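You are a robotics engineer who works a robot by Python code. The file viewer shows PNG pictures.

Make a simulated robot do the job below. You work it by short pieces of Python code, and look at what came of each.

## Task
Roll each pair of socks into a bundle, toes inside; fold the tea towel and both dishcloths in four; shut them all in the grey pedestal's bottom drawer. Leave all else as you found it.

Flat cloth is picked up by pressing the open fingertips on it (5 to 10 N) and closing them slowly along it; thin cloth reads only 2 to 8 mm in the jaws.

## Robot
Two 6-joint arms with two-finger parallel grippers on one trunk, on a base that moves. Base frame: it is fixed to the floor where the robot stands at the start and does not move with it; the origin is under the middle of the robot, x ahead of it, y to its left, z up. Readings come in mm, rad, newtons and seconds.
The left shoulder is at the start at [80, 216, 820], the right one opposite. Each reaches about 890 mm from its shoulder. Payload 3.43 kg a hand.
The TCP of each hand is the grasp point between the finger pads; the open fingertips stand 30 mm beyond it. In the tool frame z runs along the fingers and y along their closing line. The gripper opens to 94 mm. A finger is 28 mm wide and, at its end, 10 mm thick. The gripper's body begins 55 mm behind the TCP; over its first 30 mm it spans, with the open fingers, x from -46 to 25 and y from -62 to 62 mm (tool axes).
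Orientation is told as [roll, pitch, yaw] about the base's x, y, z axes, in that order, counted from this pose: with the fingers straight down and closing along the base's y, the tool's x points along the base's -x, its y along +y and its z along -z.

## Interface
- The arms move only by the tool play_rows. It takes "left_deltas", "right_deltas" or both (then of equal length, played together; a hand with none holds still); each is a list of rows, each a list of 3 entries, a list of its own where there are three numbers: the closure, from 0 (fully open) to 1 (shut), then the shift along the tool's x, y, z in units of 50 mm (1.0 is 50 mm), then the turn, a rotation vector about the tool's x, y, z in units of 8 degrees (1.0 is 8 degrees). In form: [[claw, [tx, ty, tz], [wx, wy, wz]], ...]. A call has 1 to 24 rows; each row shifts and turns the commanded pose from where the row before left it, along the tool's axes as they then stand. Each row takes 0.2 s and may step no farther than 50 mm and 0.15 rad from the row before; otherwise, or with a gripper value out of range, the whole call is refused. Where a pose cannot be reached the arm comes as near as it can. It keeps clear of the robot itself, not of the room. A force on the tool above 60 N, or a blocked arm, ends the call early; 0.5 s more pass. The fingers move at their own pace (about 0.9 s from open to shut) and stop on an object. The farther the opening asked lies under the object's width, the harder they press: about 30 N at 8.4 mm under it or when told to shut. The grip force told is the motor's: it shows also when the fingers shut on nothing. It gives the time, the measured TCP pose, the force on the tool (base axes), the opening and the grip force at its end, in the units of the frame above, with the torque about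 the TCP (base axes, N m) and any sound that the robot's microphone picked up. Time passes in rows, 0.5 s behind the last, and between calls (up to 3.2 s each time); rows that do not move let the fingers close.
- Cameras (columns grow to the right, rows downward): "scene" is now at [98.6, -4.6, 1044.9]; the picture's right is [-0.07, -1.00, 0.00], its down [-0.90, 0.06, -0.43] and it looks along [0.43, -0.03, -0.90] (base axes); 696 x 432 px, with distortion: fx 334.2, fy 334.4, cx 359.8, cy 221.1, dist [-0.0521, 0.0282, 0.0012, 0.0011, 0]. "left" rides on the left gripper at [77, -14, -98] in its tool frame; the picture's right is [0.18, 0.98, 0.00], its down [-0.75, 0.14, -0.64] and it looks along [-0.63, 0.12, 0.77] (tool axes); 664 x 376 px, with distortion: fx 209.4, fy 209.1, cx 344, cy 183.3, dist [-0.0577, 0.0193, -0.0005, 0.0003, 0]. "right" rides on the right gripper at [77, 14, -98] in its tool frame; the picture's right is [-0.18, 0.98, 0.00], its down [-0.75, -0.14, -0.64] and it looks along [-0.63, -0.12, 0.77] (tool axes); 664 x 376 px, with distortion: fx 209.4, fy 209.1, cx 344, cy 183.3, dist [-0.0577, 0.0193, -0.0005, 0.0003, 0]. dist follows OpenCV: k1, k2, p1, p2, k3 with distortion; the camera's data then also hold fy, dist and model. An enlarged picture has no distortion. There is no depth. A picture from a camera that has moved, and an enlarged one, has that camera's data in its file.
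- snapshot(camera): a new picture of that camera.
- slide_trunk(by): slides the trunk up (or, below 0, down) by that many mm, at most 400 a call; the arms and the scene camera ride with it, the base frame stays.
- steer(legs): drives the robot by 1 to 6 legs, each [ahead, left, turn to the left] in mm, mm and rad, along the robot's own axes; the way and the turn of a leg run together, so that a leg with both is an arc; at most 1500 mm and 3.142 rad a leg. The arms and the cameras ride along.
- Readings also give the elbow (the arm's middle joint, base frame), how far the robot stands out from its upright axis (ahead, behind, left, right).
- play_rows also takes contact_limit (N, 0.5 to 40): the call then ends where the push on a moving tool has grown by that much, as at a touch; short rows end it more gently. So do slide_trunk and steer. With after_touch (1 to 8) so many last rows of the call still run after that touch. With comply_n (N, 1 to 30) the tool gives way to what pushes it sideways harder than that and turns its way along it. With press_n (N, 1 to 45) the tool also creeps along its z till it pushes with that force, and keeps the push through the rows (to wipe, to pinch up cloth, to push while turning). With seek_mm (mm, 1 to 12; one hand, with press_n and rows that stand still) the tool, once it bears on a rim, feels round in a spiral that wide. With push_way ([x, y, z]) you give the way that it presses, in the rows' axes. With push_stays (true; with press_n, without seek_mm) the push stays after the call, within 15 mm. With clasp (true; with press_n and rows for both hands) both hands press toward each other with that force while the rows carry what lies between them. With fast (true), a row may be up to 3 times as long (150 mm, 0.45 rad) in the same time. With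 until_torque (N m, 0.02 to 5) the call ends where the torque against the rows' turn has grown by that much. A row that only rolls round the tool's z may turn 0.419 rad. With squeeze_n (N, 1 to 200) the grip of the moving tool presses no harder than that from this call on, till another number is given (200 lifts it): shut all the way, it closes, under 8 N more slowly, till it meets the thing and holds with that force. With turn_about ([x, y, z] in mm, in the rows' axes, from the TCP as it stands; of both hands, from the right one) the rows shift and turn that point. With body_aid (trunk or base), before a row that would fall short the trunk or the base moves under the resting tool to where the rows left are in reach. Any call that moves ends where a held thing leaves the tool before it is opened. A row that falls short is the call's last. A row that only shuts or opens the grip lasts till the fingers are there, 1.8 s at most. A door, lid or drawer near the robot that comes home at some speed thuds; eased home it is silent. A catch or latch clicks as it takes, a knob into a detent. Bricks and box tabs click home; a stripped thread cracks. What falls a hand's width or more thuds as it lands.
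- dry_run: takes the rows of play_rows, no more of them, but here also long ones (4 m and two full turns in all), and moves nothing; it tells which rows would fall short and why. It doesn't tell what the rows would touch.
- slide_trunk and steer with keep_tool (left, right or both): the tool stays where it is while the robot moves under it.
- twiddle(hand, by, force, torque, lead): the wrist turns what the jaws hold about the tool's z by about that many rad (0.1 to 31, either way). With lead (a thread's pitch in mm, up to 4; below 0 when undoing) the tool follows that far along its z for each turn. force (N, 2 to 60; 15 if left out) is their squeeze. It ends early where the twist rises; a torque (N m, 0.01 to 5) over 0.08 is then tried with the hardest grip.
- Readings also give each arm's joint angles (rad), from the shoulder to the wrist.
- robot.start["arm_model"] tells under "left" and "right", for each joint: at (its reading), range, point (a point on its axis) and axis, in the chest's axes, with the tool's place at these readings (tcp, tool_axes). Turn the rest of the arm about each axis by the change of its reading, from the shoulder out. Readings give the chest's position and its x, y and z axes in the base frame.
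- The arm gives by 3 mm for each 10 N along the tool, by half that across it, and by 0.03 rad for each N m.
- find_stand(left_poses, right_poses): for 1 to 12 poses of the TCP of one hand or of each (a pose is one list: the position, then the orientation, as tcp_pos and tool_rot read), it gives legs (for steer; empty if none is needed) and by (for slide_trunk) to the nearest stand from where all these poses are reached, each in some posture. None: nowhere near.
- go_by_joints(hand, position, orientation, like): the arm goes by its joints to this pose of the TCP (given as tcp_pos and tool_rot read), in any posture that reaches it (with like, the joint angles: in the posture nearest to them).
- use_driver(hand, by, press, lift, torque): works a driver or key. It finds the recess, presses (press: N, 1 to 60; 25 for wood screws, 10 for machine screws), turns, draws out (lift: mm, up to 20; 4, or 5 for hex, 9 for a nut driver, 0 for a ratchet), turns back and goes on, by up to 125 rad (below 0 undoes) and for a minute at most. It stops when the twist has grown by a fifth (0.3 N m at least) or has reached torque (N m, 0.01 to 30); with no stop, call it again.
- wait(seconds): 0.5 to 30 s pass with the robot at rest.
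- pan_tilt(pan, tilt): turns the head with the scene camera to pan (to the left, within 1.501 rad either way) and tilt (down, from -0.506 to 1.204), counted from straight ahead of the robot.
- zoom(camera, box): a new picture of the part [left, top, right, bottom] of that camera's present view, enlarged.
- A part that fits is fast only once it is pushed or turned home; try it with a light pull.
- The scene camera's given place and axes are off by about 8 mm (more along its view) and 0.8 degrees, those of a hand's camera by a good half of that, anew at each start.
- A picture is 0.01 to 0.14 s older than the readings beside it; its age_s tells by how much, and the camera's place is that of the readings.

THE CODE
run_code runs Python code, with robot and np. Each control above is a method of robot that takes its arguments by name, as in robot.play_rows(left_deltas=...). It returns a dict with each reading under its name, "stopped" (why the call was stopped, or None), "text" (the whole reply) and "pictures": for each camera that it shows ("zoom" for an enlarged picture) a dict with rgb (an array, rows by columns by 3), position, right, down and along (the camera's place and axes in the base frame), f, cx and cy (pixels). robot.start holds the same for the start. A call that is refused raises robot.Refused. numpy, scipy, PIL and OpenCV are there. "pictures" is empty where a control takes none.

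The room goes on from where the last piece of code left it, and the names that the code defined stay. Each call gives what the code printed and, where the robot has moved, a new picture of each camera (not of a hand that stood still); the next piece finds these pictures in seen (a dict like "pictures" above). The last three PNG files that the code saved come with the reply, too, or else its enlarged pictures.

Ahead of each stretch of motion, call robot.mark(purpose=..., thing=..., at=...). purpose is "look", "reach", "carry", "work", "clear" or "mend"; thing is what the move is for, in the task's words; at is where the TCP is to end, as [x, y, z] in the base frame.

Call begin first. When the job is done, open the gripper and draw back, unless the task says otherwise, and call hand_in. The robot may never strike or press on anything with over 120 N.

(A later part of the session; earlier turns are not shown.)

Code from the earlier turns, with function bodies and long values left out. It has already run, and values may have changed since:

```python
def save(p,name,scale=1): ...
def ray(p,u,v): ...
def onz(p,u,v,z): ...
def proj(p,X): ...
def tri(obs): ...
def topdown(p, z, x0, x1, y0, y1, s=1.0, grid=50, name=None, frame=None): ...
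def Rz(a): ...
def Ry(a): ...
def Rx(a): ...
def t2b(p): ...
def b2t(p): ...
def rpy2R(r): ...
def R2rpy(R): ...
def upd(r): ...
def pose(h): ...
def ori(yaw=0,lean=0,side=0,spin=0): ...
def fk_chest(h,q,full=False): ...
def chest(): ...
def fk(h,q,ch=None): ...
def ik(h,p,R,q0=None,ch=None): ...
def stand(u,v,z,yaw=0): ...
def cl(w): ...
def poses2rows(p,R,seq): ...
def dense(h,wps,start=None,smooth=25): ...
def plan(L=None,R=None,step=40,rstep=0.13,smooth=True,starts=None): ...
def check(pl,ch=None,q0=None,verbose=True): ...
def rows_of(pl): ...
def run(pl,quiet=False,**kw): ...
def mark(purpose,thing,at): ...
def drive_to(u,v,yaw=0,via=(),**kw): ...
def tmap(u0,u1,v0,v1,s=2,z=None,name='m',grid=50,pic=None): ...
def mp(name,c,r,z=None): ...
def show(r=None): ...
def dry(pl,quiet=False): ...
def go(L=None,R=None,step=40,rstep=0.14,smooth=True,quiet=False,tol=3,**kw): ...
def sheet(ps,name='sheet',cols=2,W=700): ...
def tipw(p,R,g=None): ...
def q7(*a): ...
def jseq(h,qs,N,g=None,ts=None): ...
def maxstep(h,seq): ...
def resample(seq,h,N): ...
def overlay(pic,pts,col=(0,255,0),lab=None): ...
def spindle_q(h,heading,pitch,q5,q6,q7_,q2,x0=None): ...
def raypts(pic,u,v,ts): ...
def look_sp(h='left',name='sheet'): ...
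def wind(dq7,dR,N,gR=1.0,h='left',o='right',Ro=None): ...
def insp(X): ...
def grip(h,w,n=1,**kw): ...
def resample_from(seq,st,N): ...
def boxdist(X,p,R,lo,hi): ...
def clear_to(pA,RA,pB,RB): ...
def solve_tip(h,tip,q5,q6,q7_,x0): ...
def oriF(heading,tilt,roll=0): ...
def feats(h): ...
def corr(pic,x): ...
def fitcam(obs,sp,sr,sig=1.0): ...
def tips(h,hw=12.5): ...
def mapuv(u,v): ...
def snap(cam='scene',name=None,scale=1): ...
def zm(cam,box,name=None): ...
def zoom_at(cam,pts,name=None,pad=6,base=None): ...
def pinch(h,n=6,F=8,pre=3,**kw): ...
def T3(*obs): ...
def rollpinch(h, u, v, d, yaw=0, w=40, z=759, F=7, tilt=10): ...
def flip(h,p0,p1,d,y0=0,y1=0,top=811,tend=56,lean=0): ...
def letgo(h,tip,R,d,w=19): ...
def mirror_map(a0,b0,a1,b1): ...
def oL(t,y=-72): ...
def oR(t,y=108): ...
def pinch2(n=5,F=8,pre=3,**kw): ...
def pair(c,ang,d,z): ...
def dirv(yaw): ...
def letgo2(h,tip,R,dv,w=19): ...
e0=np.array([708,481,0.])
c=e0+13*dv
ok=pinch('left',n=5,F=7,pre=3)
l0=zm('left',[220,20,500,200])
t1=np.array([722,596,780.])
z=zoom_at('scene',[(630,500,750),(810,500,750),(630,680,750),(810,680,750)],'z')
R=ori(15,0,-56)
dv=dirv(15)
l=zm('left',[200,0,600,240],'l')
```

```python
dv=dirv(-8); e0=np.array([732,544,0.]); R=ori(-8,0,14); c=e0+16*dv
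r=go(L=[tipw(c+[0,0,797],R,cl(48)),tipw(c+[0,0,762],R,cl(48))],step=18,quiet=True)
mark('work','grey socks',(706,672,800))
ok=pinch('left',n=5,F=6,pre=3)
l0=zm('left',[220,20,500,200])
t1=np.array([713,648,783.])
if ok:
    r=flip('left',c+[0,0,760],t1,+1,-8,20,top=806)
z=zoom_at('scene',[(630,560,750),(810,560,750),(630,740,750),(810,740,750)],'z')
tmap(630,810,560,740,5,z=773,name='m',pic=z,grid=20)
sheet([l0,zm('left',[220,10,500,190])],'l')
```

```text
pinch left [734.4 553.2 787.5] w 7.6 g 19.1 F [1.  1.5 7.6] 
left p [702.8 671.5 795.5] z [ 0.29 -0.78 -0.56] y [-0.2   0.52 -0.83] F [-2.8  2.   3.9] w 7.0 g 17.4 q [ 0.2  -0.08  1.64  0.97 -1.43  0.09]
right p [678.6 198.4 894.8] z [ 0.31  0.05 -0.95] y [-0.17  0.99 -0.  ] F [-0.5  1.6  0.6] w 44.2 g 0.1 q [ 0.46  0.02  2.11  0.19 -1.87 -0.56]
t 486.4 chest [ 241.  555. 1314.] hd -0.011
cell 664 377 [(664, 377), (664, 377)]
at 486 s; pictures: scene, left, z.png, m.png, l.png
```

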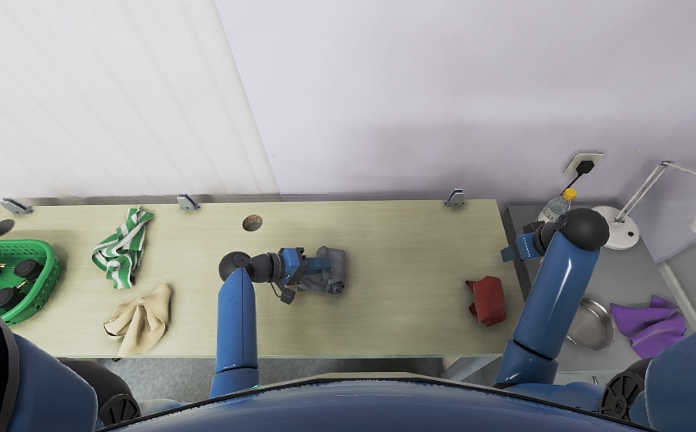

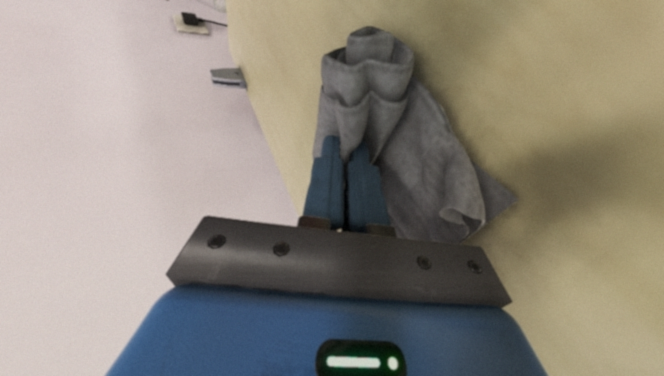

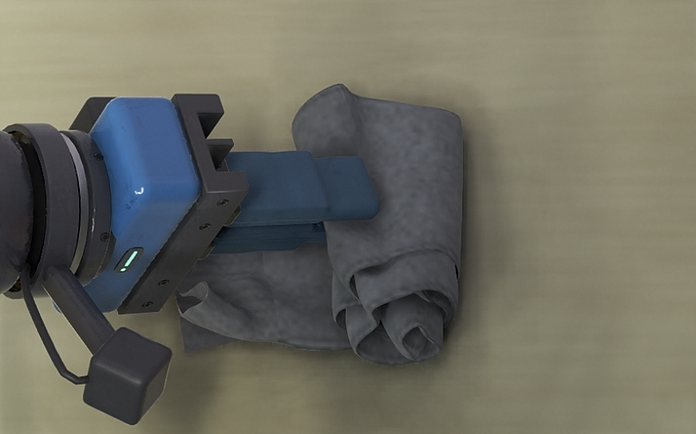

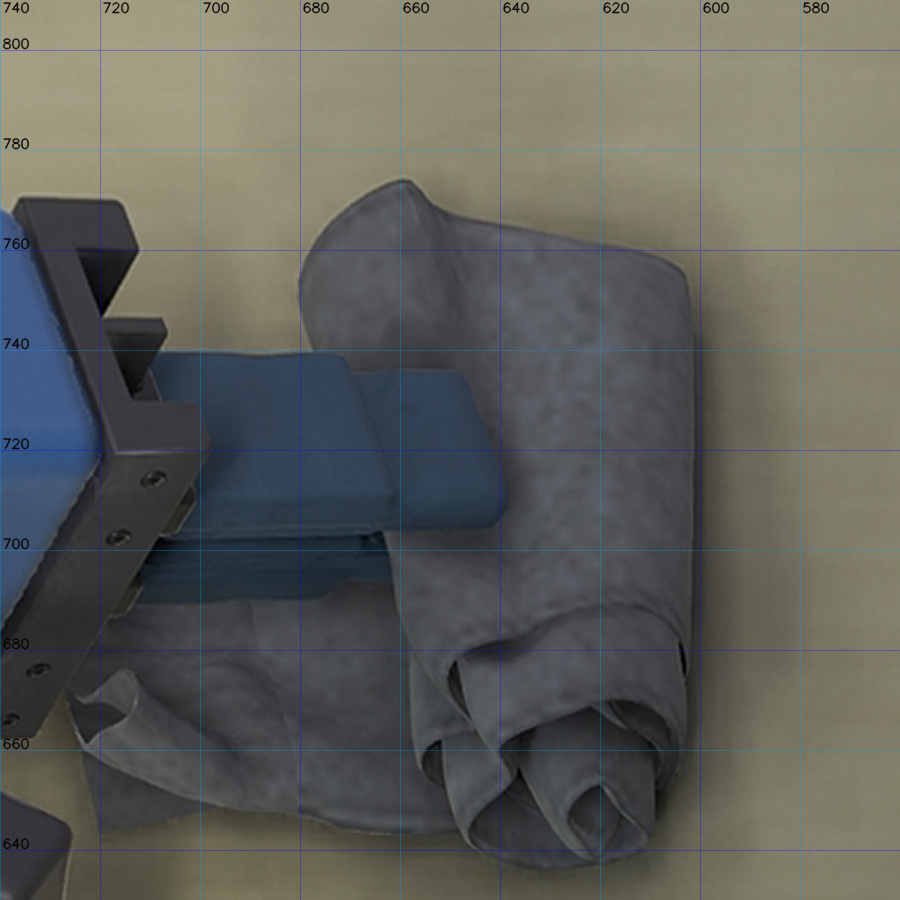

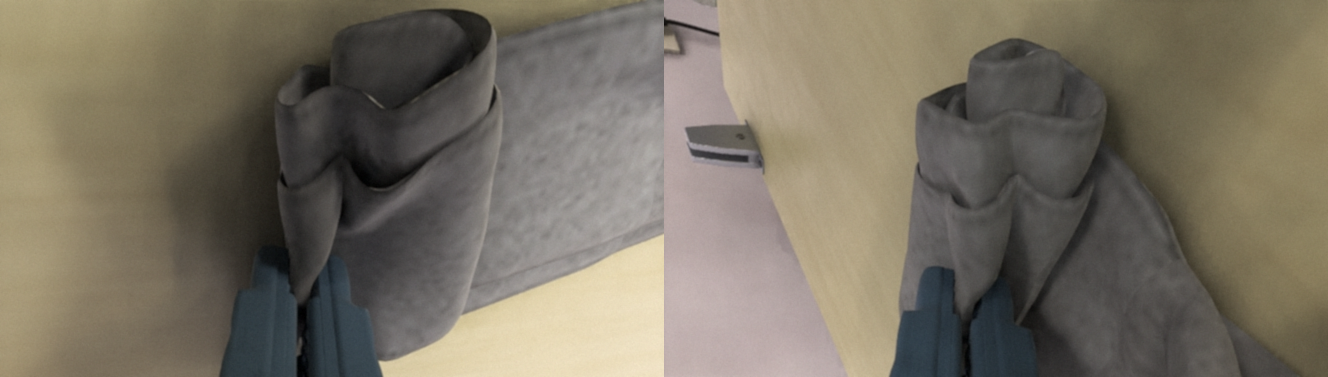

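```python
R=ori(20,0,-56); dv=dirv(20); t1=t1+10*dv+[0,0,-2]
r=go(L=[tipw(t1,R)],step=8,quiet=True)
mark('clear','grey socks',(680,760,860))
letgo2('left',t1,R,dv,w=20)
r=go(L=[tipw(t1+dv*30+[0,0,13],ori(20,0,-52),cl(20))],step=18,quiet=True)
mark('reach','grey socks',(705,615,855))
WL=[tipw((705,750,825),ori(14,4,-36),cl(30)),tipw((705,880,835),ori(10,8,-10),cl(36)),tipw((700,1000,835),ori(10,10,5),cl(40))]
WR=[tipw((692,300,862),ori(8,16,0),cl(44)),tipw((700,470,842),ori(5,8,4),cl(46)),tipw((704,612,824),ori(3,2,6),cl(48))]
r=go(WL,WR,step=36)
rr=zm('right',[160,0,560,240],'l')
tmap(610,810,560,780,4,z=768,name='m',pic=rr,grid=20)
```

```text
left p [695.2 996.3 865.5] z [ 0.16  0.12 -0.98] y [-0.17  0.98  0.09] F [0.8 0.3 0.5] w 40.0 g 0.1 q [ 0.55  0.16  1.86 -0.02 -1.82 -0.38]
right p [702.  608.8 855. ] z [ 0.03  0.1  -0.99] y [-0.05  0.99  0.1 ] F [ 0.1  1.9 -1.5] w 48.3 g 0.0 q [-0.59  0.3   1.64  0.07 -1.86  0.56]
t 492.2 chest [ 241.  555. 1314.] hd -0.011
at 492 s; pictures: scene, right, left, l.png, m.png
```

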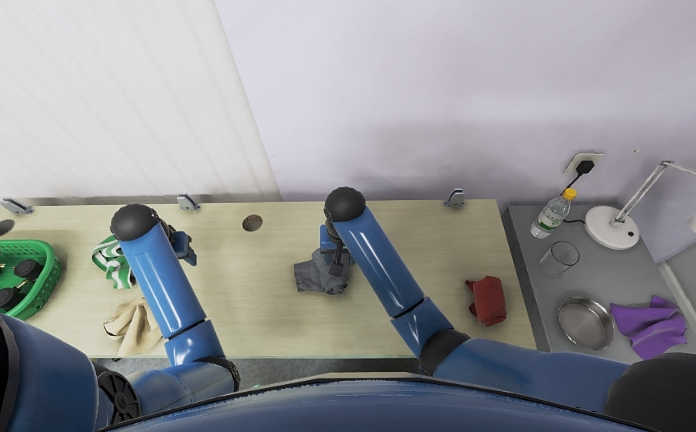

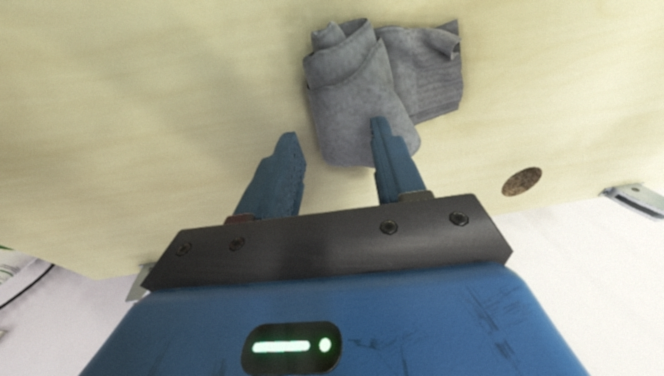

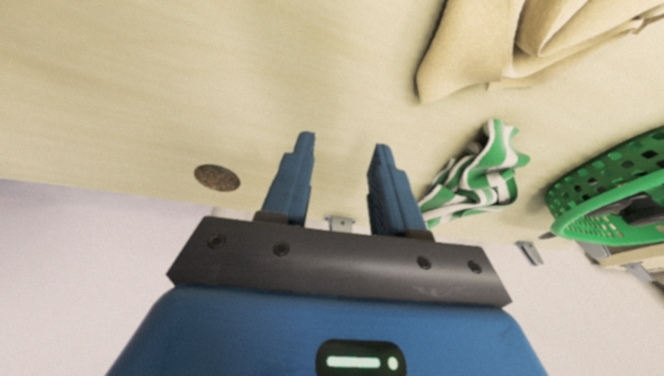

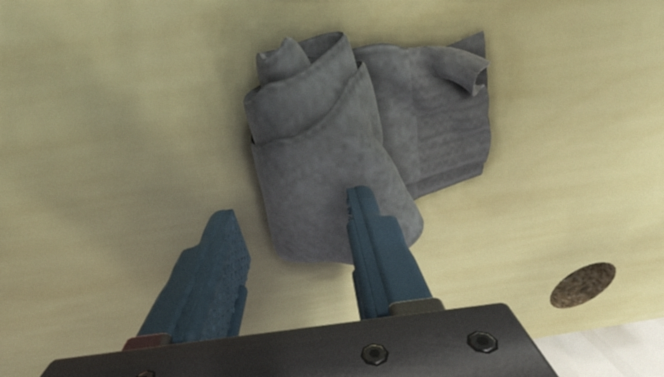

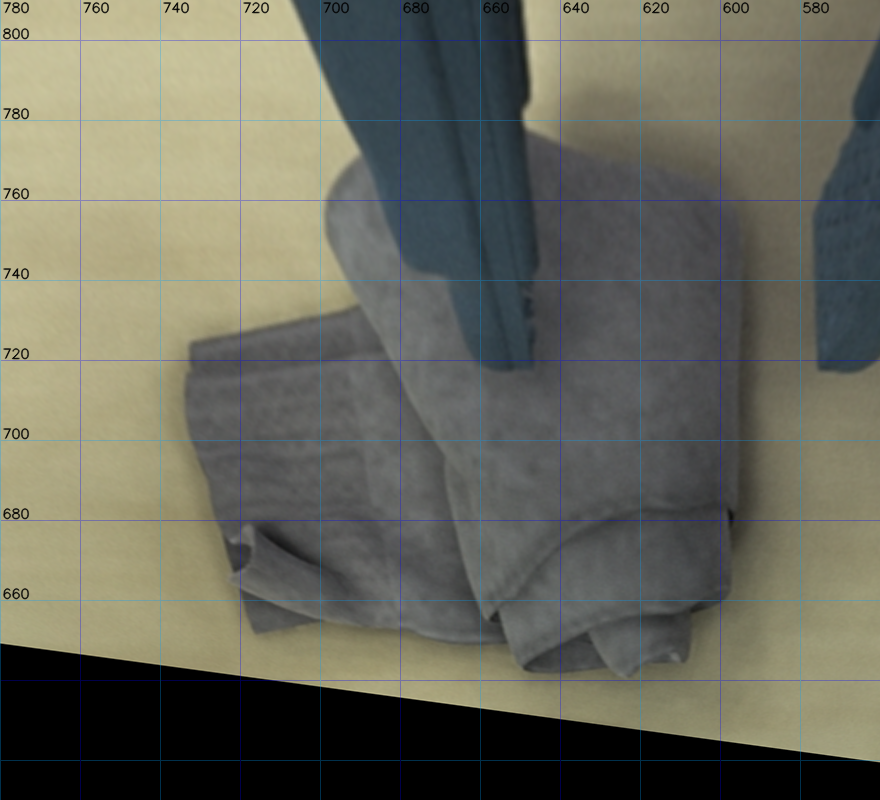

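```python
R=ori(2,0,15); c=np.array([704,613,0.])
r=go(R=[tipw(c+[0,0,802],R,cl(52)),tipw(c+[0,0,765],R,cl(52))],step=18,quiet=True)
mark('work','grey socks',(704,606,793))
ok=pinch('right',n=5,F=6,pre=3)
rr=zm('right',[180,0,520,200],'l')
```

```text
pinch right [704.8 608.2 791.2] w 12.2 g 28.6 F [0.5 3.2 7.2]
at 497 s; pictures: scene, right, l.png
```

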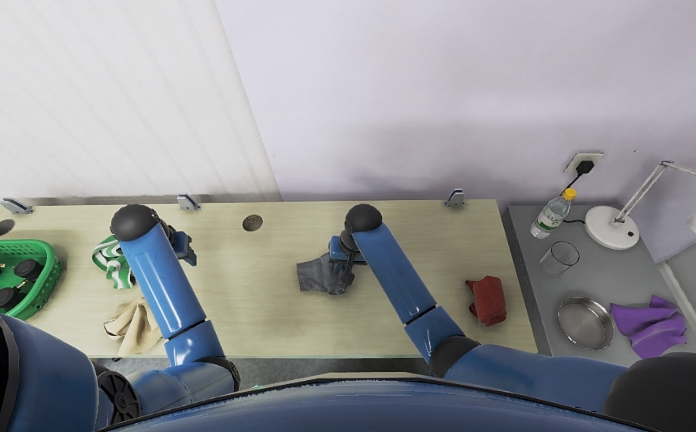

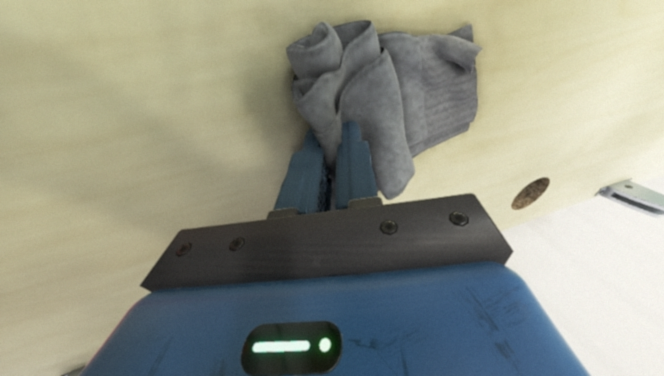

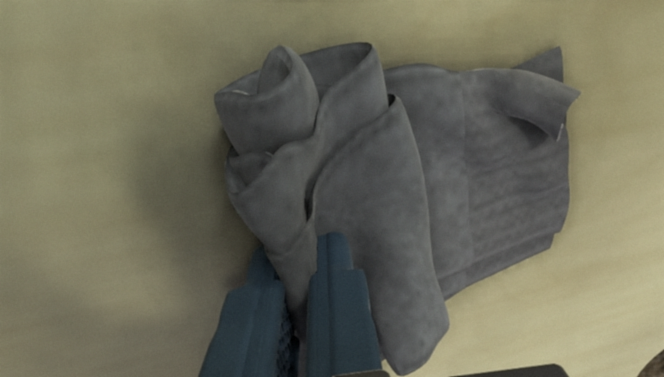

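```python
mark('carry','grey socks',(768,290,803))
W=[tipw((706,603,790),ori(2,1,8)),tipw((715,555,805),ori(4,3,0)),tipw((752,360,806),ori(6,3,-6)),tipw((770,218,806),ori(4,3,-10)),tipw((771,212,809),ori(4,2,-16))]
r=go(R=W,step=28,quiet=True)
l0=zm('right',[180,0,520,200])
W=[tipw((770,228,808),ori(4,1,-30)),tipw((769,250,799),ori(4,0,-46)),tipw((768,266,784),ori(4,0,-57))]
r=go(R=W,step=16)
z=zoom_at('scene',[(680,170,750),(860,170,750),(680,340,750),(860,340,750)],'z')
sheet([l0,zm('right',[180,0,520,200])],'l')
```

```text
left p [694.9 996.8 865. ] z [ 0.16  0.12 -0.98] y [-0.17  0.98  0.09] F [-0.8  1.9  0. ] w 40.0 g 0.0 q [ 0.55  0.16  1.86 -0.02 -1.82 -0.38]
right p [766.5 290.6 800.6] z [ 0.06 -0.84 -0.54] y [-0.03  0.54 -0.84] F [-2.7 -1.9  0.6] w 10.9 g 24.9 q [-0.29  0.29  1.19 -0.98 -1.69  0.2 ]
t 502.9 chest [ 241.  555. 1314.] hd -0.011
cell 664 377 [(664, 377), (664, 377)]
at 503 s; pictures: scene, right, z.png, l.png
```

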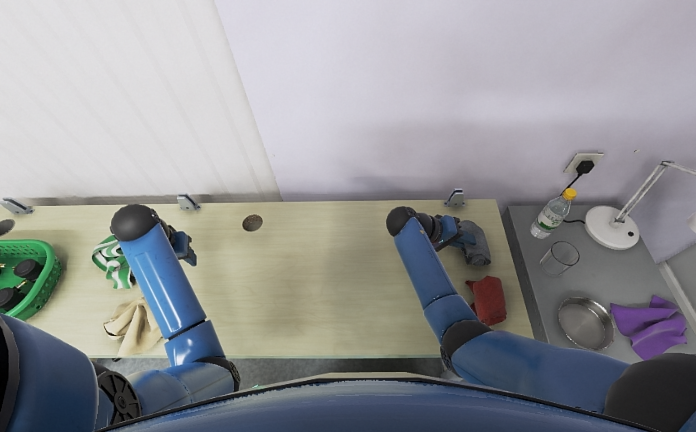

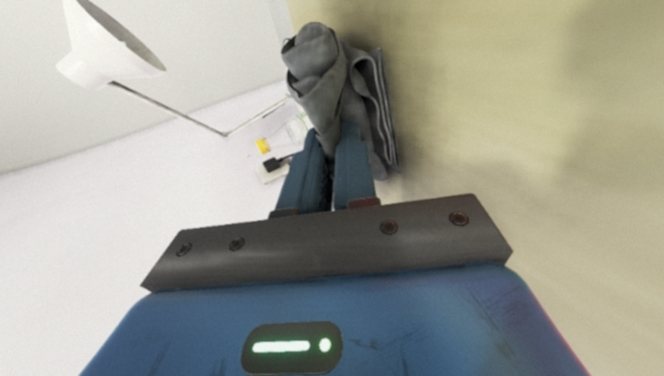

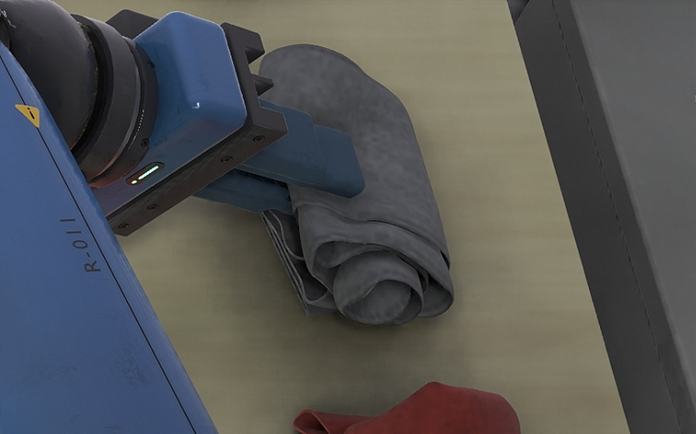

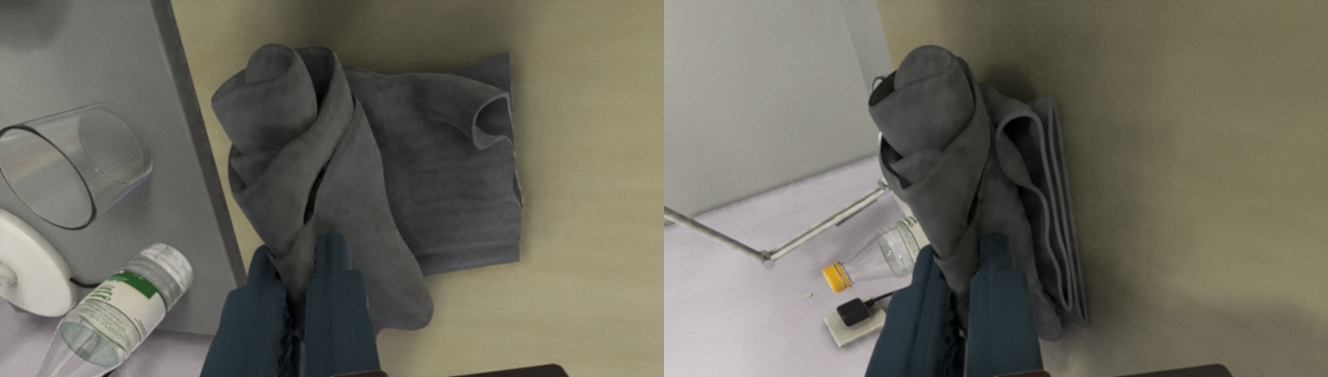

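```python
R=ori(4,0,-58); dv=dirv(4); t1=np.array([767,277,781.])
r=go(R=[tipw(t1,R)],step=8,quiet=True)
mark('clear','grey socks',(740,420,880))
letgo2('right',t1,R,dv,w=24)
r=go(R=[tipw(t1+dv*28+[0,0,13],ori(4,0,-54),cl(24)),tipw((755,360,835),ori(4,5,-35),cl(34)),tipw((730,440,860),ori(4,12,-10),cl(40))],step=24)
z=zoom_at('scene',[(530,170,750),(860,170,750),(530,340,750),(860,340,750)],'z')
tmap(680,860,180,360,5,z=775,name='m',pic=zoom_at('scene',[(680,170,750),(860,170,750),(680,340,750),(860,340,750)]),grid=20)
```

```text
left p [694.9 996.9 864.9] z [ 0.16  0.12 -0.98] y [-0.17  0.98  0.09] F [-1.1  1.5 -0.2] w 40.0 g 0.1 q [ 0.55  0.16  1.86 -0.02 -1.82 -0.38]
right p [723.9 444.9 888.7] z [ 0.22 -0.16 -0.96] y [-0.07  0.98 -0.18] F [-2.5  0.1 -0.1] w 40.0 g 0.1 q [-0.38  0.15  1.94 -0.25 -1.93  0.17]
t 507.4 chest [ 241.  556. 1314.] hd -0.011
at 507 s; pictures: scene, right, z.png, m.png
```

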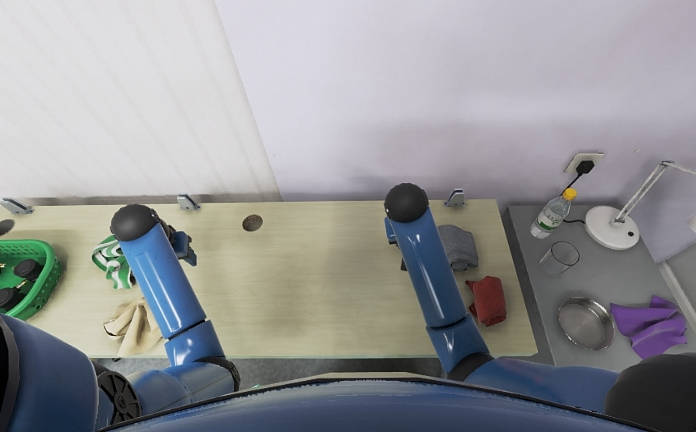

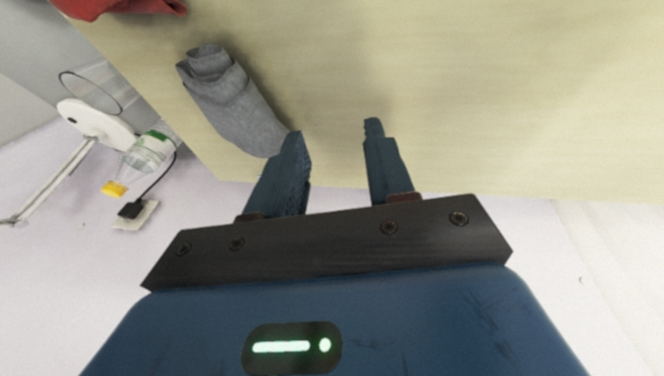

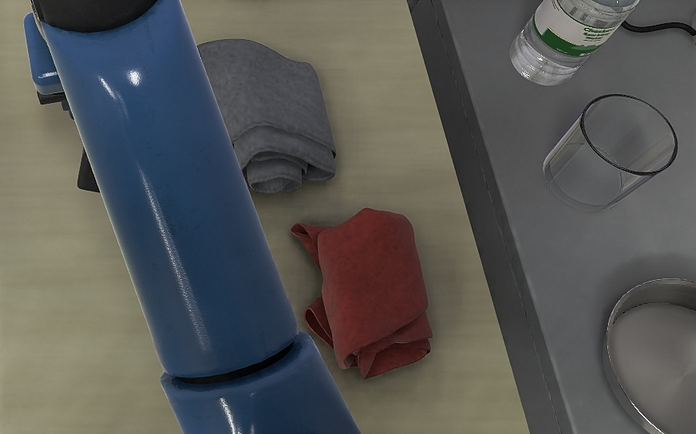

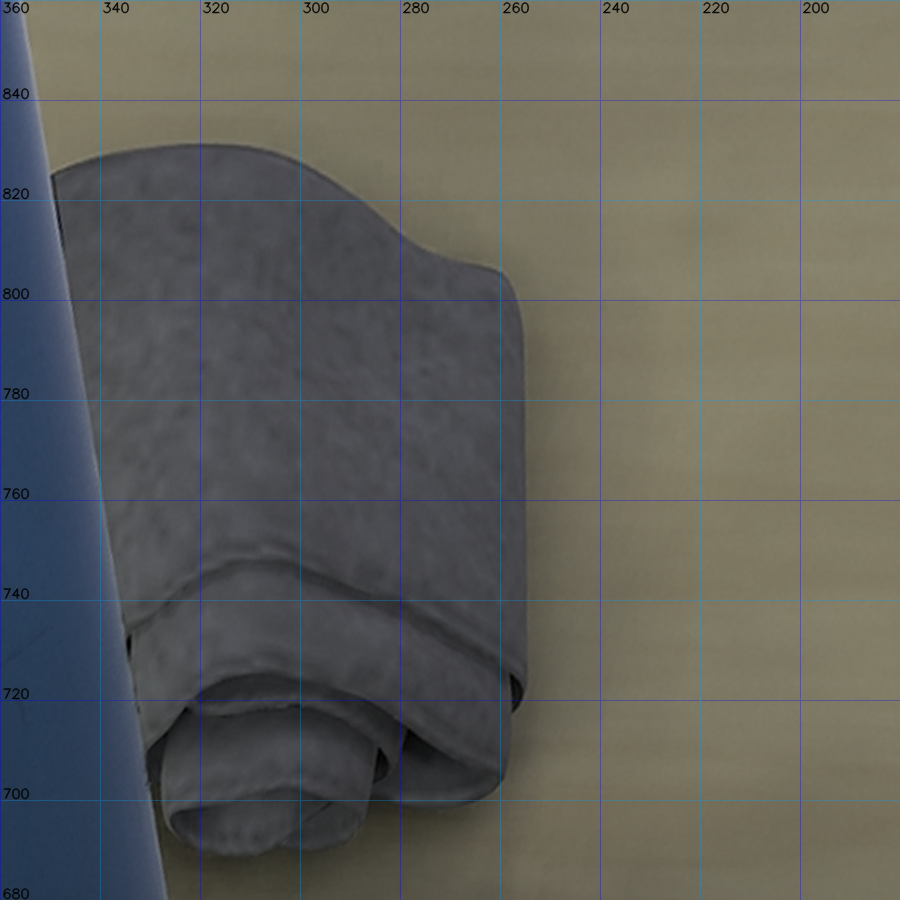

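```python
rr=zm('right',[150,20,320,170],'l')
tmap(670,860,230,400,5,z=772,name='m',pic=rr,grid=20)
```

```text
at 507 s; pictures: l.png, m.png
```

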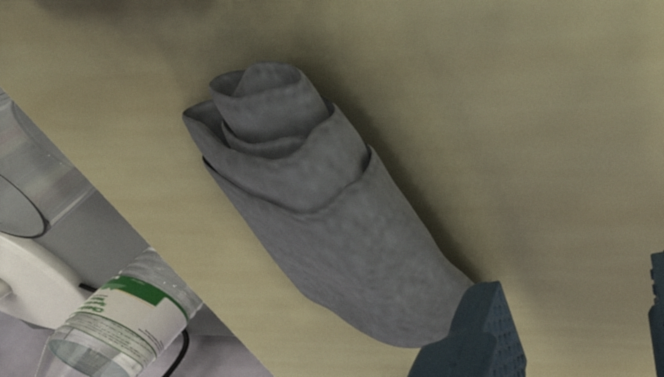

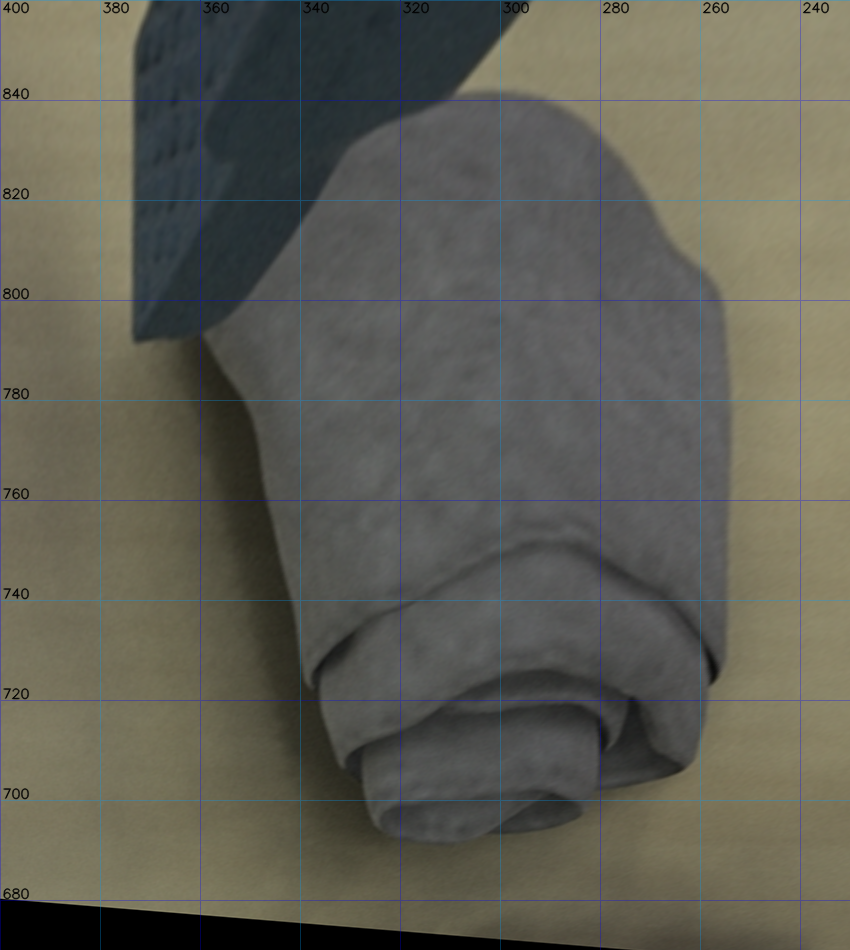

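```python
z=zoom_at('scene',[(480,1020,750),(700,1020,750),(480,1260,750),(700,1260,750)],'z')
l=zm('left',[400,0,664,130],'l')
l2=zm('left',[410,100,550,240],'l2')
```

```text
at 507 s; pictures: z.png, l.png, l2.png
```

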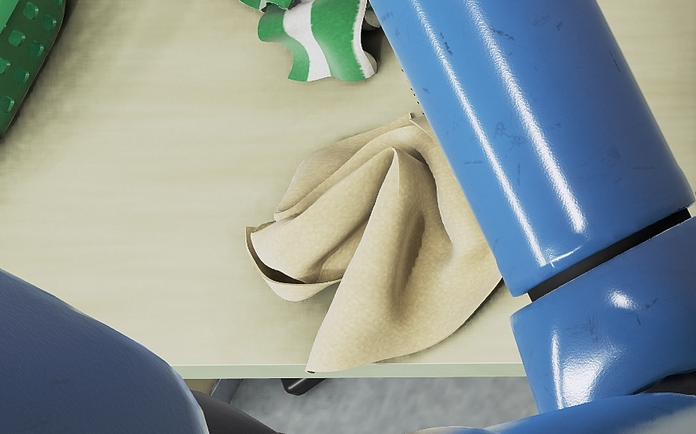

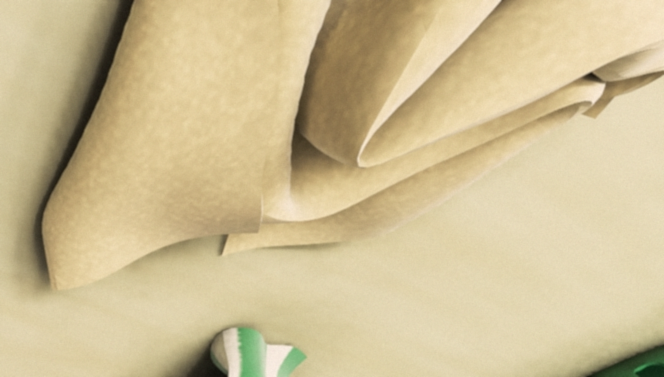

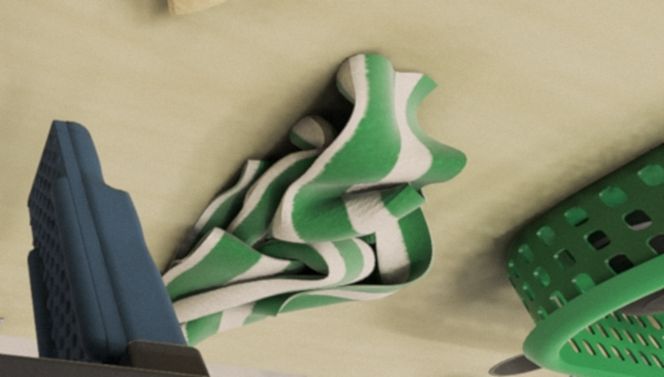

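```python
print(b2t(onz(z,310,372,752)), b2t(onz(z,412,115,752)), b2t(onz(l,222,255,752)), b2t(onz(l,590,118,752)),b2t(onz(z,275,215,760)))
tmap(470,710,1010,1250,4,z=756,name='m',pic=z,grid=20)
WL=[tipw((620,1060,842),ori(14,6,8),cl(40)),tipw((530,1120,815),ori(20,0,6),cl(40))]
pl=plan(WL+[tipw((512,1128,752),ori(20,0,0),cl(40))],step=30); check(pl); print(dry(pl,True)[:300])
```

```text
[ 497.898 1138.012  752.   ] [ 644.732 1133.759  752.   ] [ 648.071 1138.752  752.   ] [ 571.478 1219.155  752.   ] [ 582.701 1186.791  760.   ]
left 10 rows; max err 0.0 at 9 min [ 0.6   0.11  1.64 -0.08 -1.91 -0.74] max [ 1.09  0.14  1.93  0.   -1.77 -0.42] end [ 1.09  0.14  1.64  0.   -1.77 -0.74]
every row is in reach
at 507 s; pictures: scene, m.png
```

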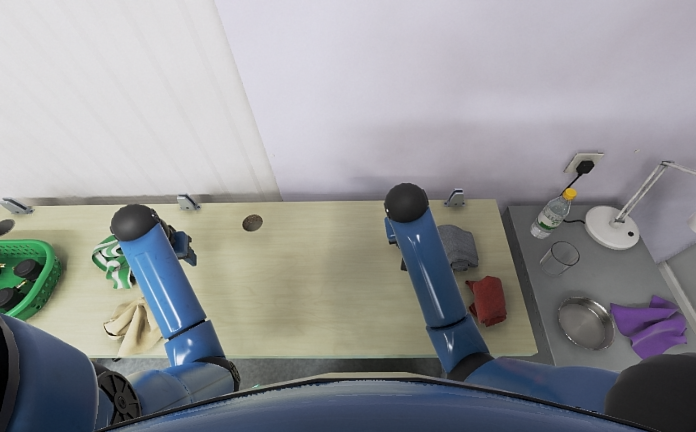

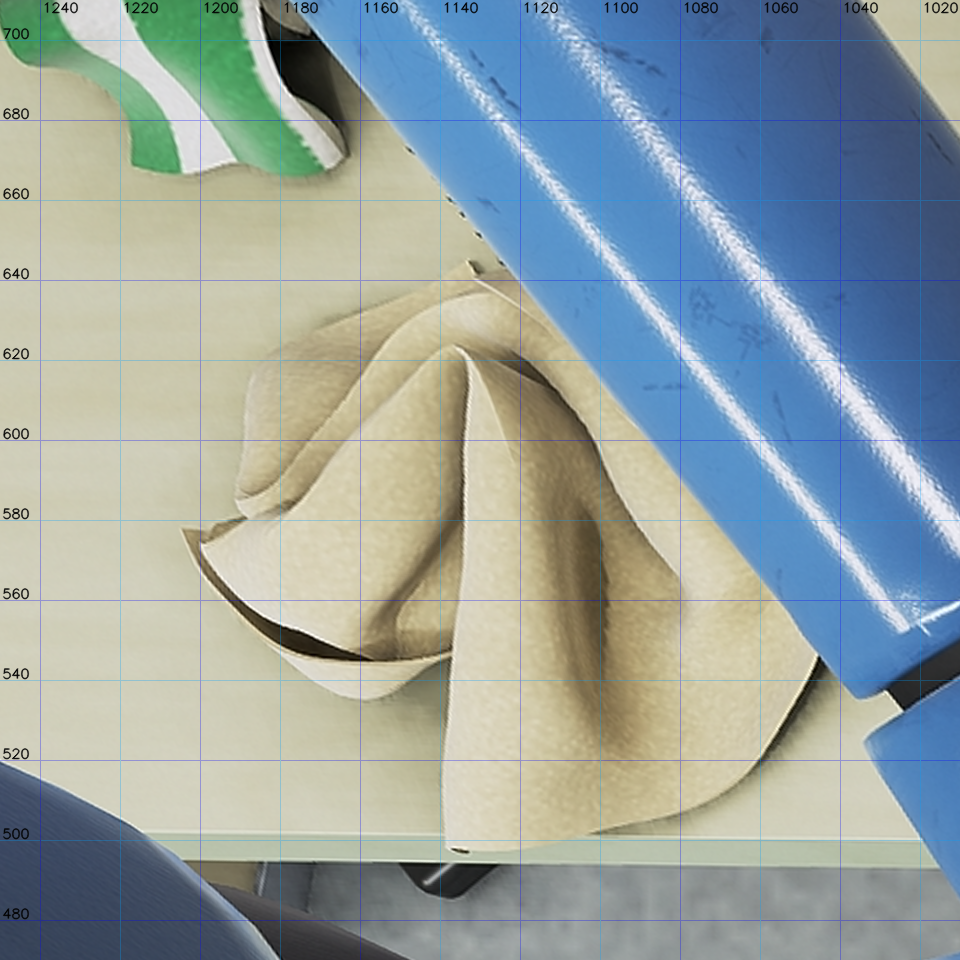

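```python
mark('reach','beige dishcloth',(655,1150,875))
r=go(L=[tipw((680,1080,850),ori(5,6,6),cl(36)),tipw((660,1155,848),ori(0,4,8),cl(30))],step=28)
l=zm('left',[150,0,470,200],'l')
tmap(520,720,1020,1240,4.5,z=765,name='m',pic=l,grid=20)
```

```text
left p [ 657.6 1151.2  877.4] z [ 0.07  0.13 -0.99] y [0.   0.99 0.13] F [-0.6  0.2  0.8] w 30.1 g 0.0 q [ 0.84  0.38  1.59 -0.04 -1.82 -0.85]
right p [724.2 444.8 888.1] z [ 0.22 -0.16 -0.96] y [-0.07  0.98 -0.18] F [-3.1  0.1 -0.4] w 40.0 g 0.0 q [-0.38  0.15  1.93 -0.25 -1.92  0.17]
t 509.0 chest [ 241.  556. 1314.] hd -0.011
at 509 s; pictures: scene, left, l.png, m.png
```

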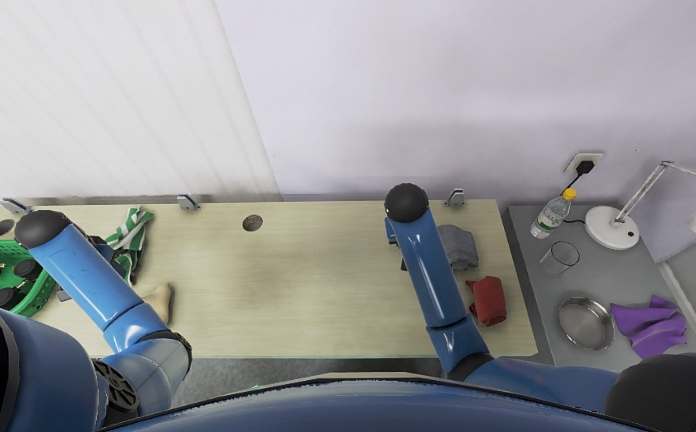

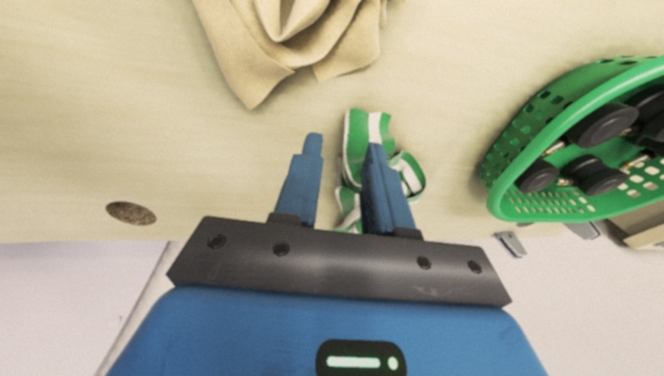

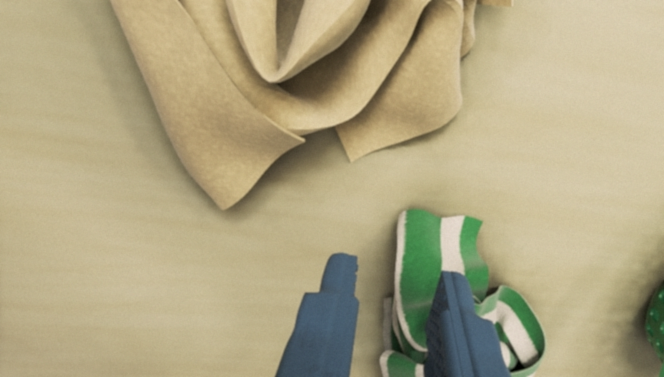

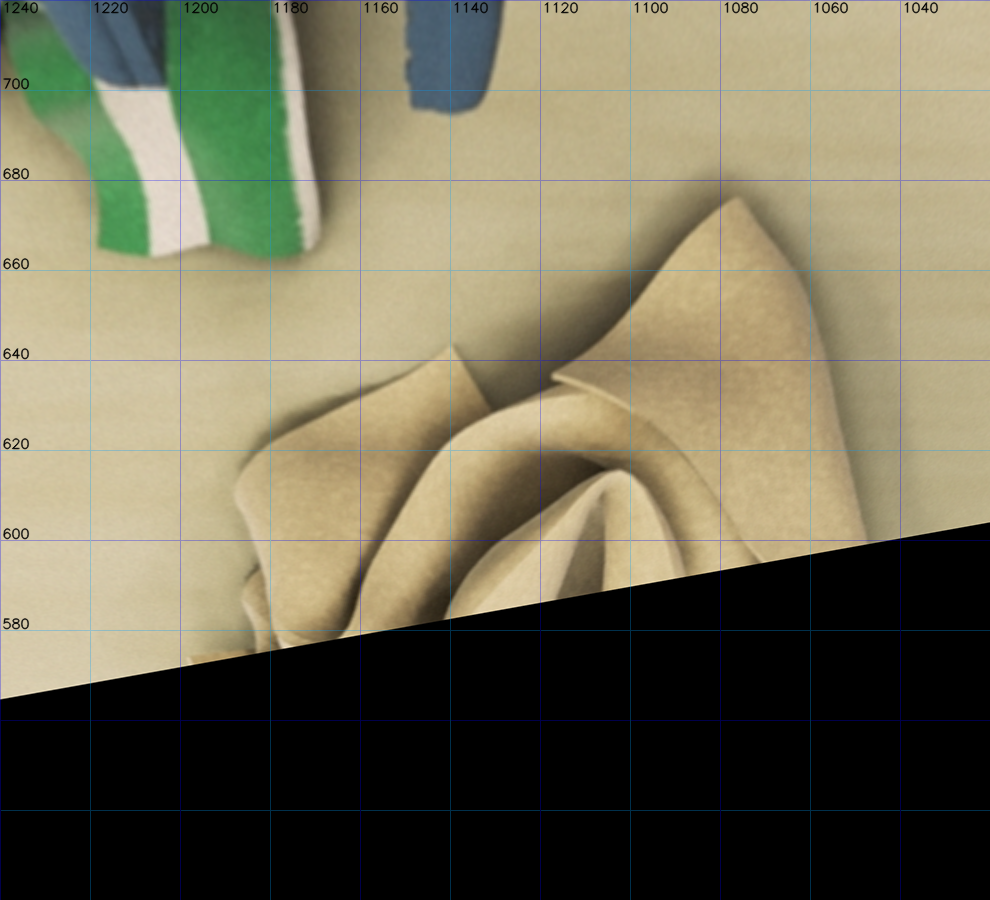

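```python
print(b2t(onz(l,352,161,751.5)))
R=ori(24,0,0)
r=go(L=[tipw((651,1149,800),ori(20,0,2),cl(34)),tipw((648,1146,775),R,cl(34)),tipw((648,1146,753),R,cl(34))],step=20,quiet=True)
l0=zm('left',[220,20,480,200])
mark('work','beige dishcloth',(648,1146,781))
ok=pinch('left',n=5,F=8,pre=3)
sheet([l0,zm('left',[220,20,480,200])],'l')
```

```text
[ 647.201 1141.331  751.5  ]
pinch left [ 648.3 1146.4  781.6] w 1.3 g 16.4 F [-0.8  3.   7.8] 
cell 664 377 [(664, 377), (664, 377)]
at 514 s; pictures: scene, left, l.png
```

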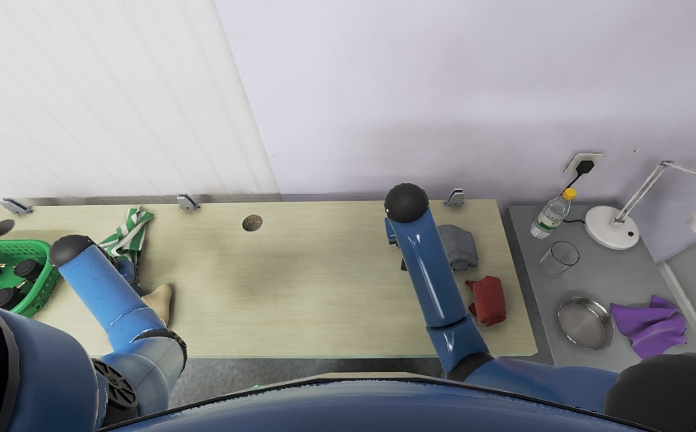

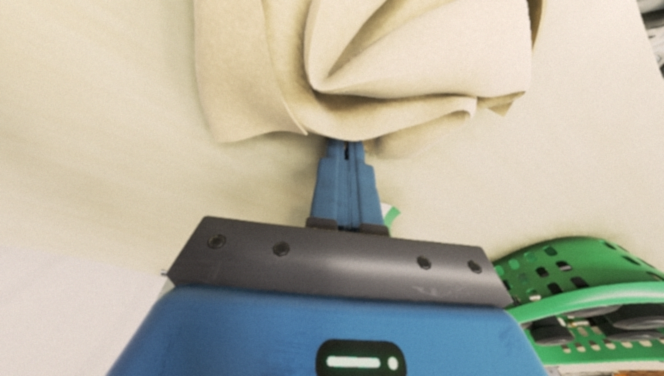

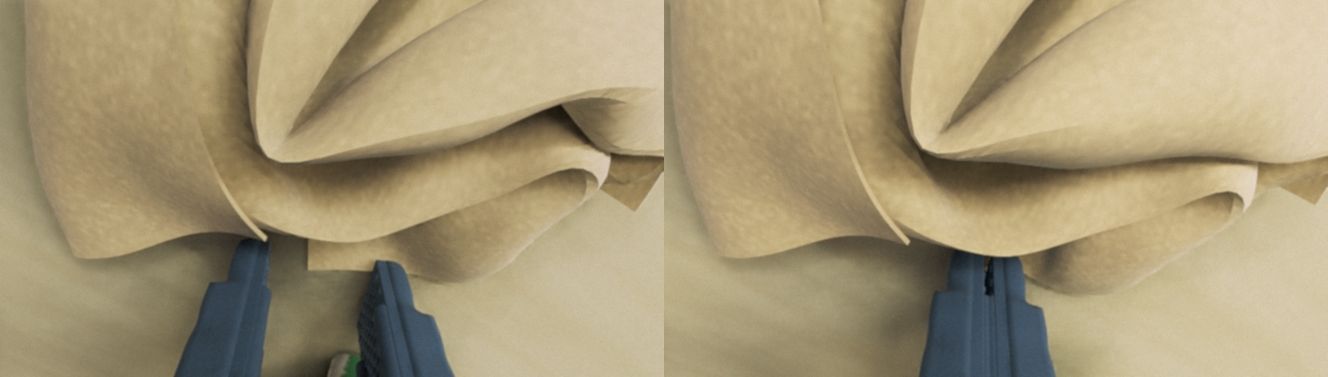

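```python
mark('carry','beige dishcloth',(700,700,1220))
W=[tipw((668,1125,785),ori(22,5,-3)),tipw((700,1060,860),ori(18,18,-18))]
r=go(L=W,step=24)
l=snap('left','l',2)
```

```text
left p [ 687.8 1065.1  884.5] z [ 0.38 -0.19 -0.91] y [-0.3   0.9  -0.31] F [-0.2  1.6 -0.4] w 1.3 g 16.1 q [ 0.87  0.27  1.72  0.44 -1.84 -0.34]
right p [724.4 444.6 888.1] z [ 0.22 -0.16 -0.96] y [-0.07  0.98 -0.18] F [-3.8 -0.6 -1.7] w 40.0 g 0.0 q [-0.38  0.15  1.93 -0.25 -1.92  0.17]
t 515.7 chest [ 241.  556. 1314.] hd -0.011
at 516 s; pictures: scene, left, l.png
```

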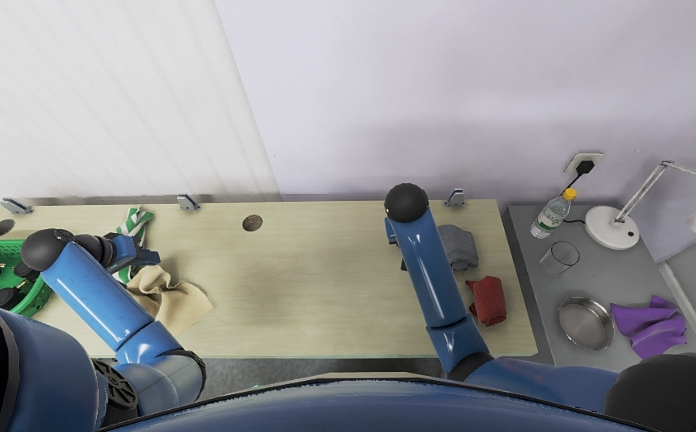

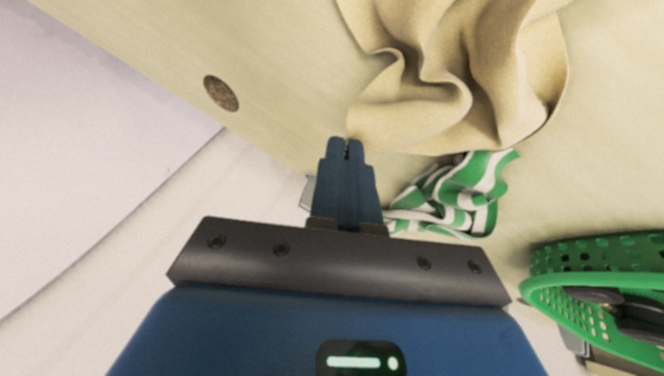

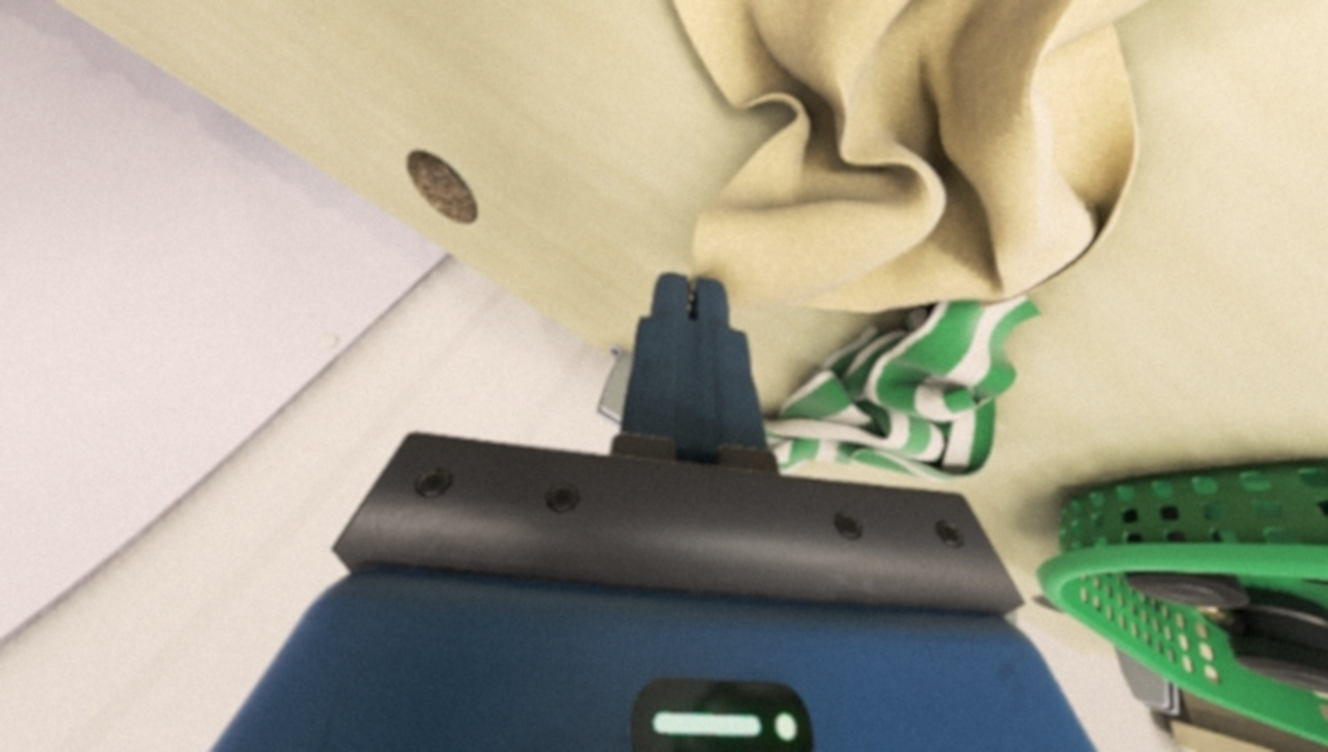

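```python
W=[tipw((720,980,960),ori(14,30,-30)),tipw((740,850,1080),ori(10,35,-45)),tipw((740,700,1190),ori(5,35,-60))]
r=go(L=W,step=32)
z=zoom_at('scene',[(640,560,750),(860,560,750),(640,860,750),(860,860,750),(740,560,1220),(740,860,1220)],'z')
```

```text
left p [ 718.9  720.3 1203.3] z [ 0.64 -0.66 -0.41] y [-0.04  0.49 -0.87] F [0.1 0.1 0.2] w 1.3 g 16.6 q [ 0.32  0.36  2.52  1.03 -1.87  1.01]
right p [724.3 444.6 888.1] z [ 0.22 -0.16 -0.96] y [-0.07  0.98 -0.18] F [-2.3  0.3 -2.4] w 40.0 g 0.1 q [-0.38  0.15  1.93 -0.25 -1.92  0.17]
t 519.5 chest [ 241.  556. 1314.] hd -0.011
at 520 s; pictures: scene, left, z.png
```

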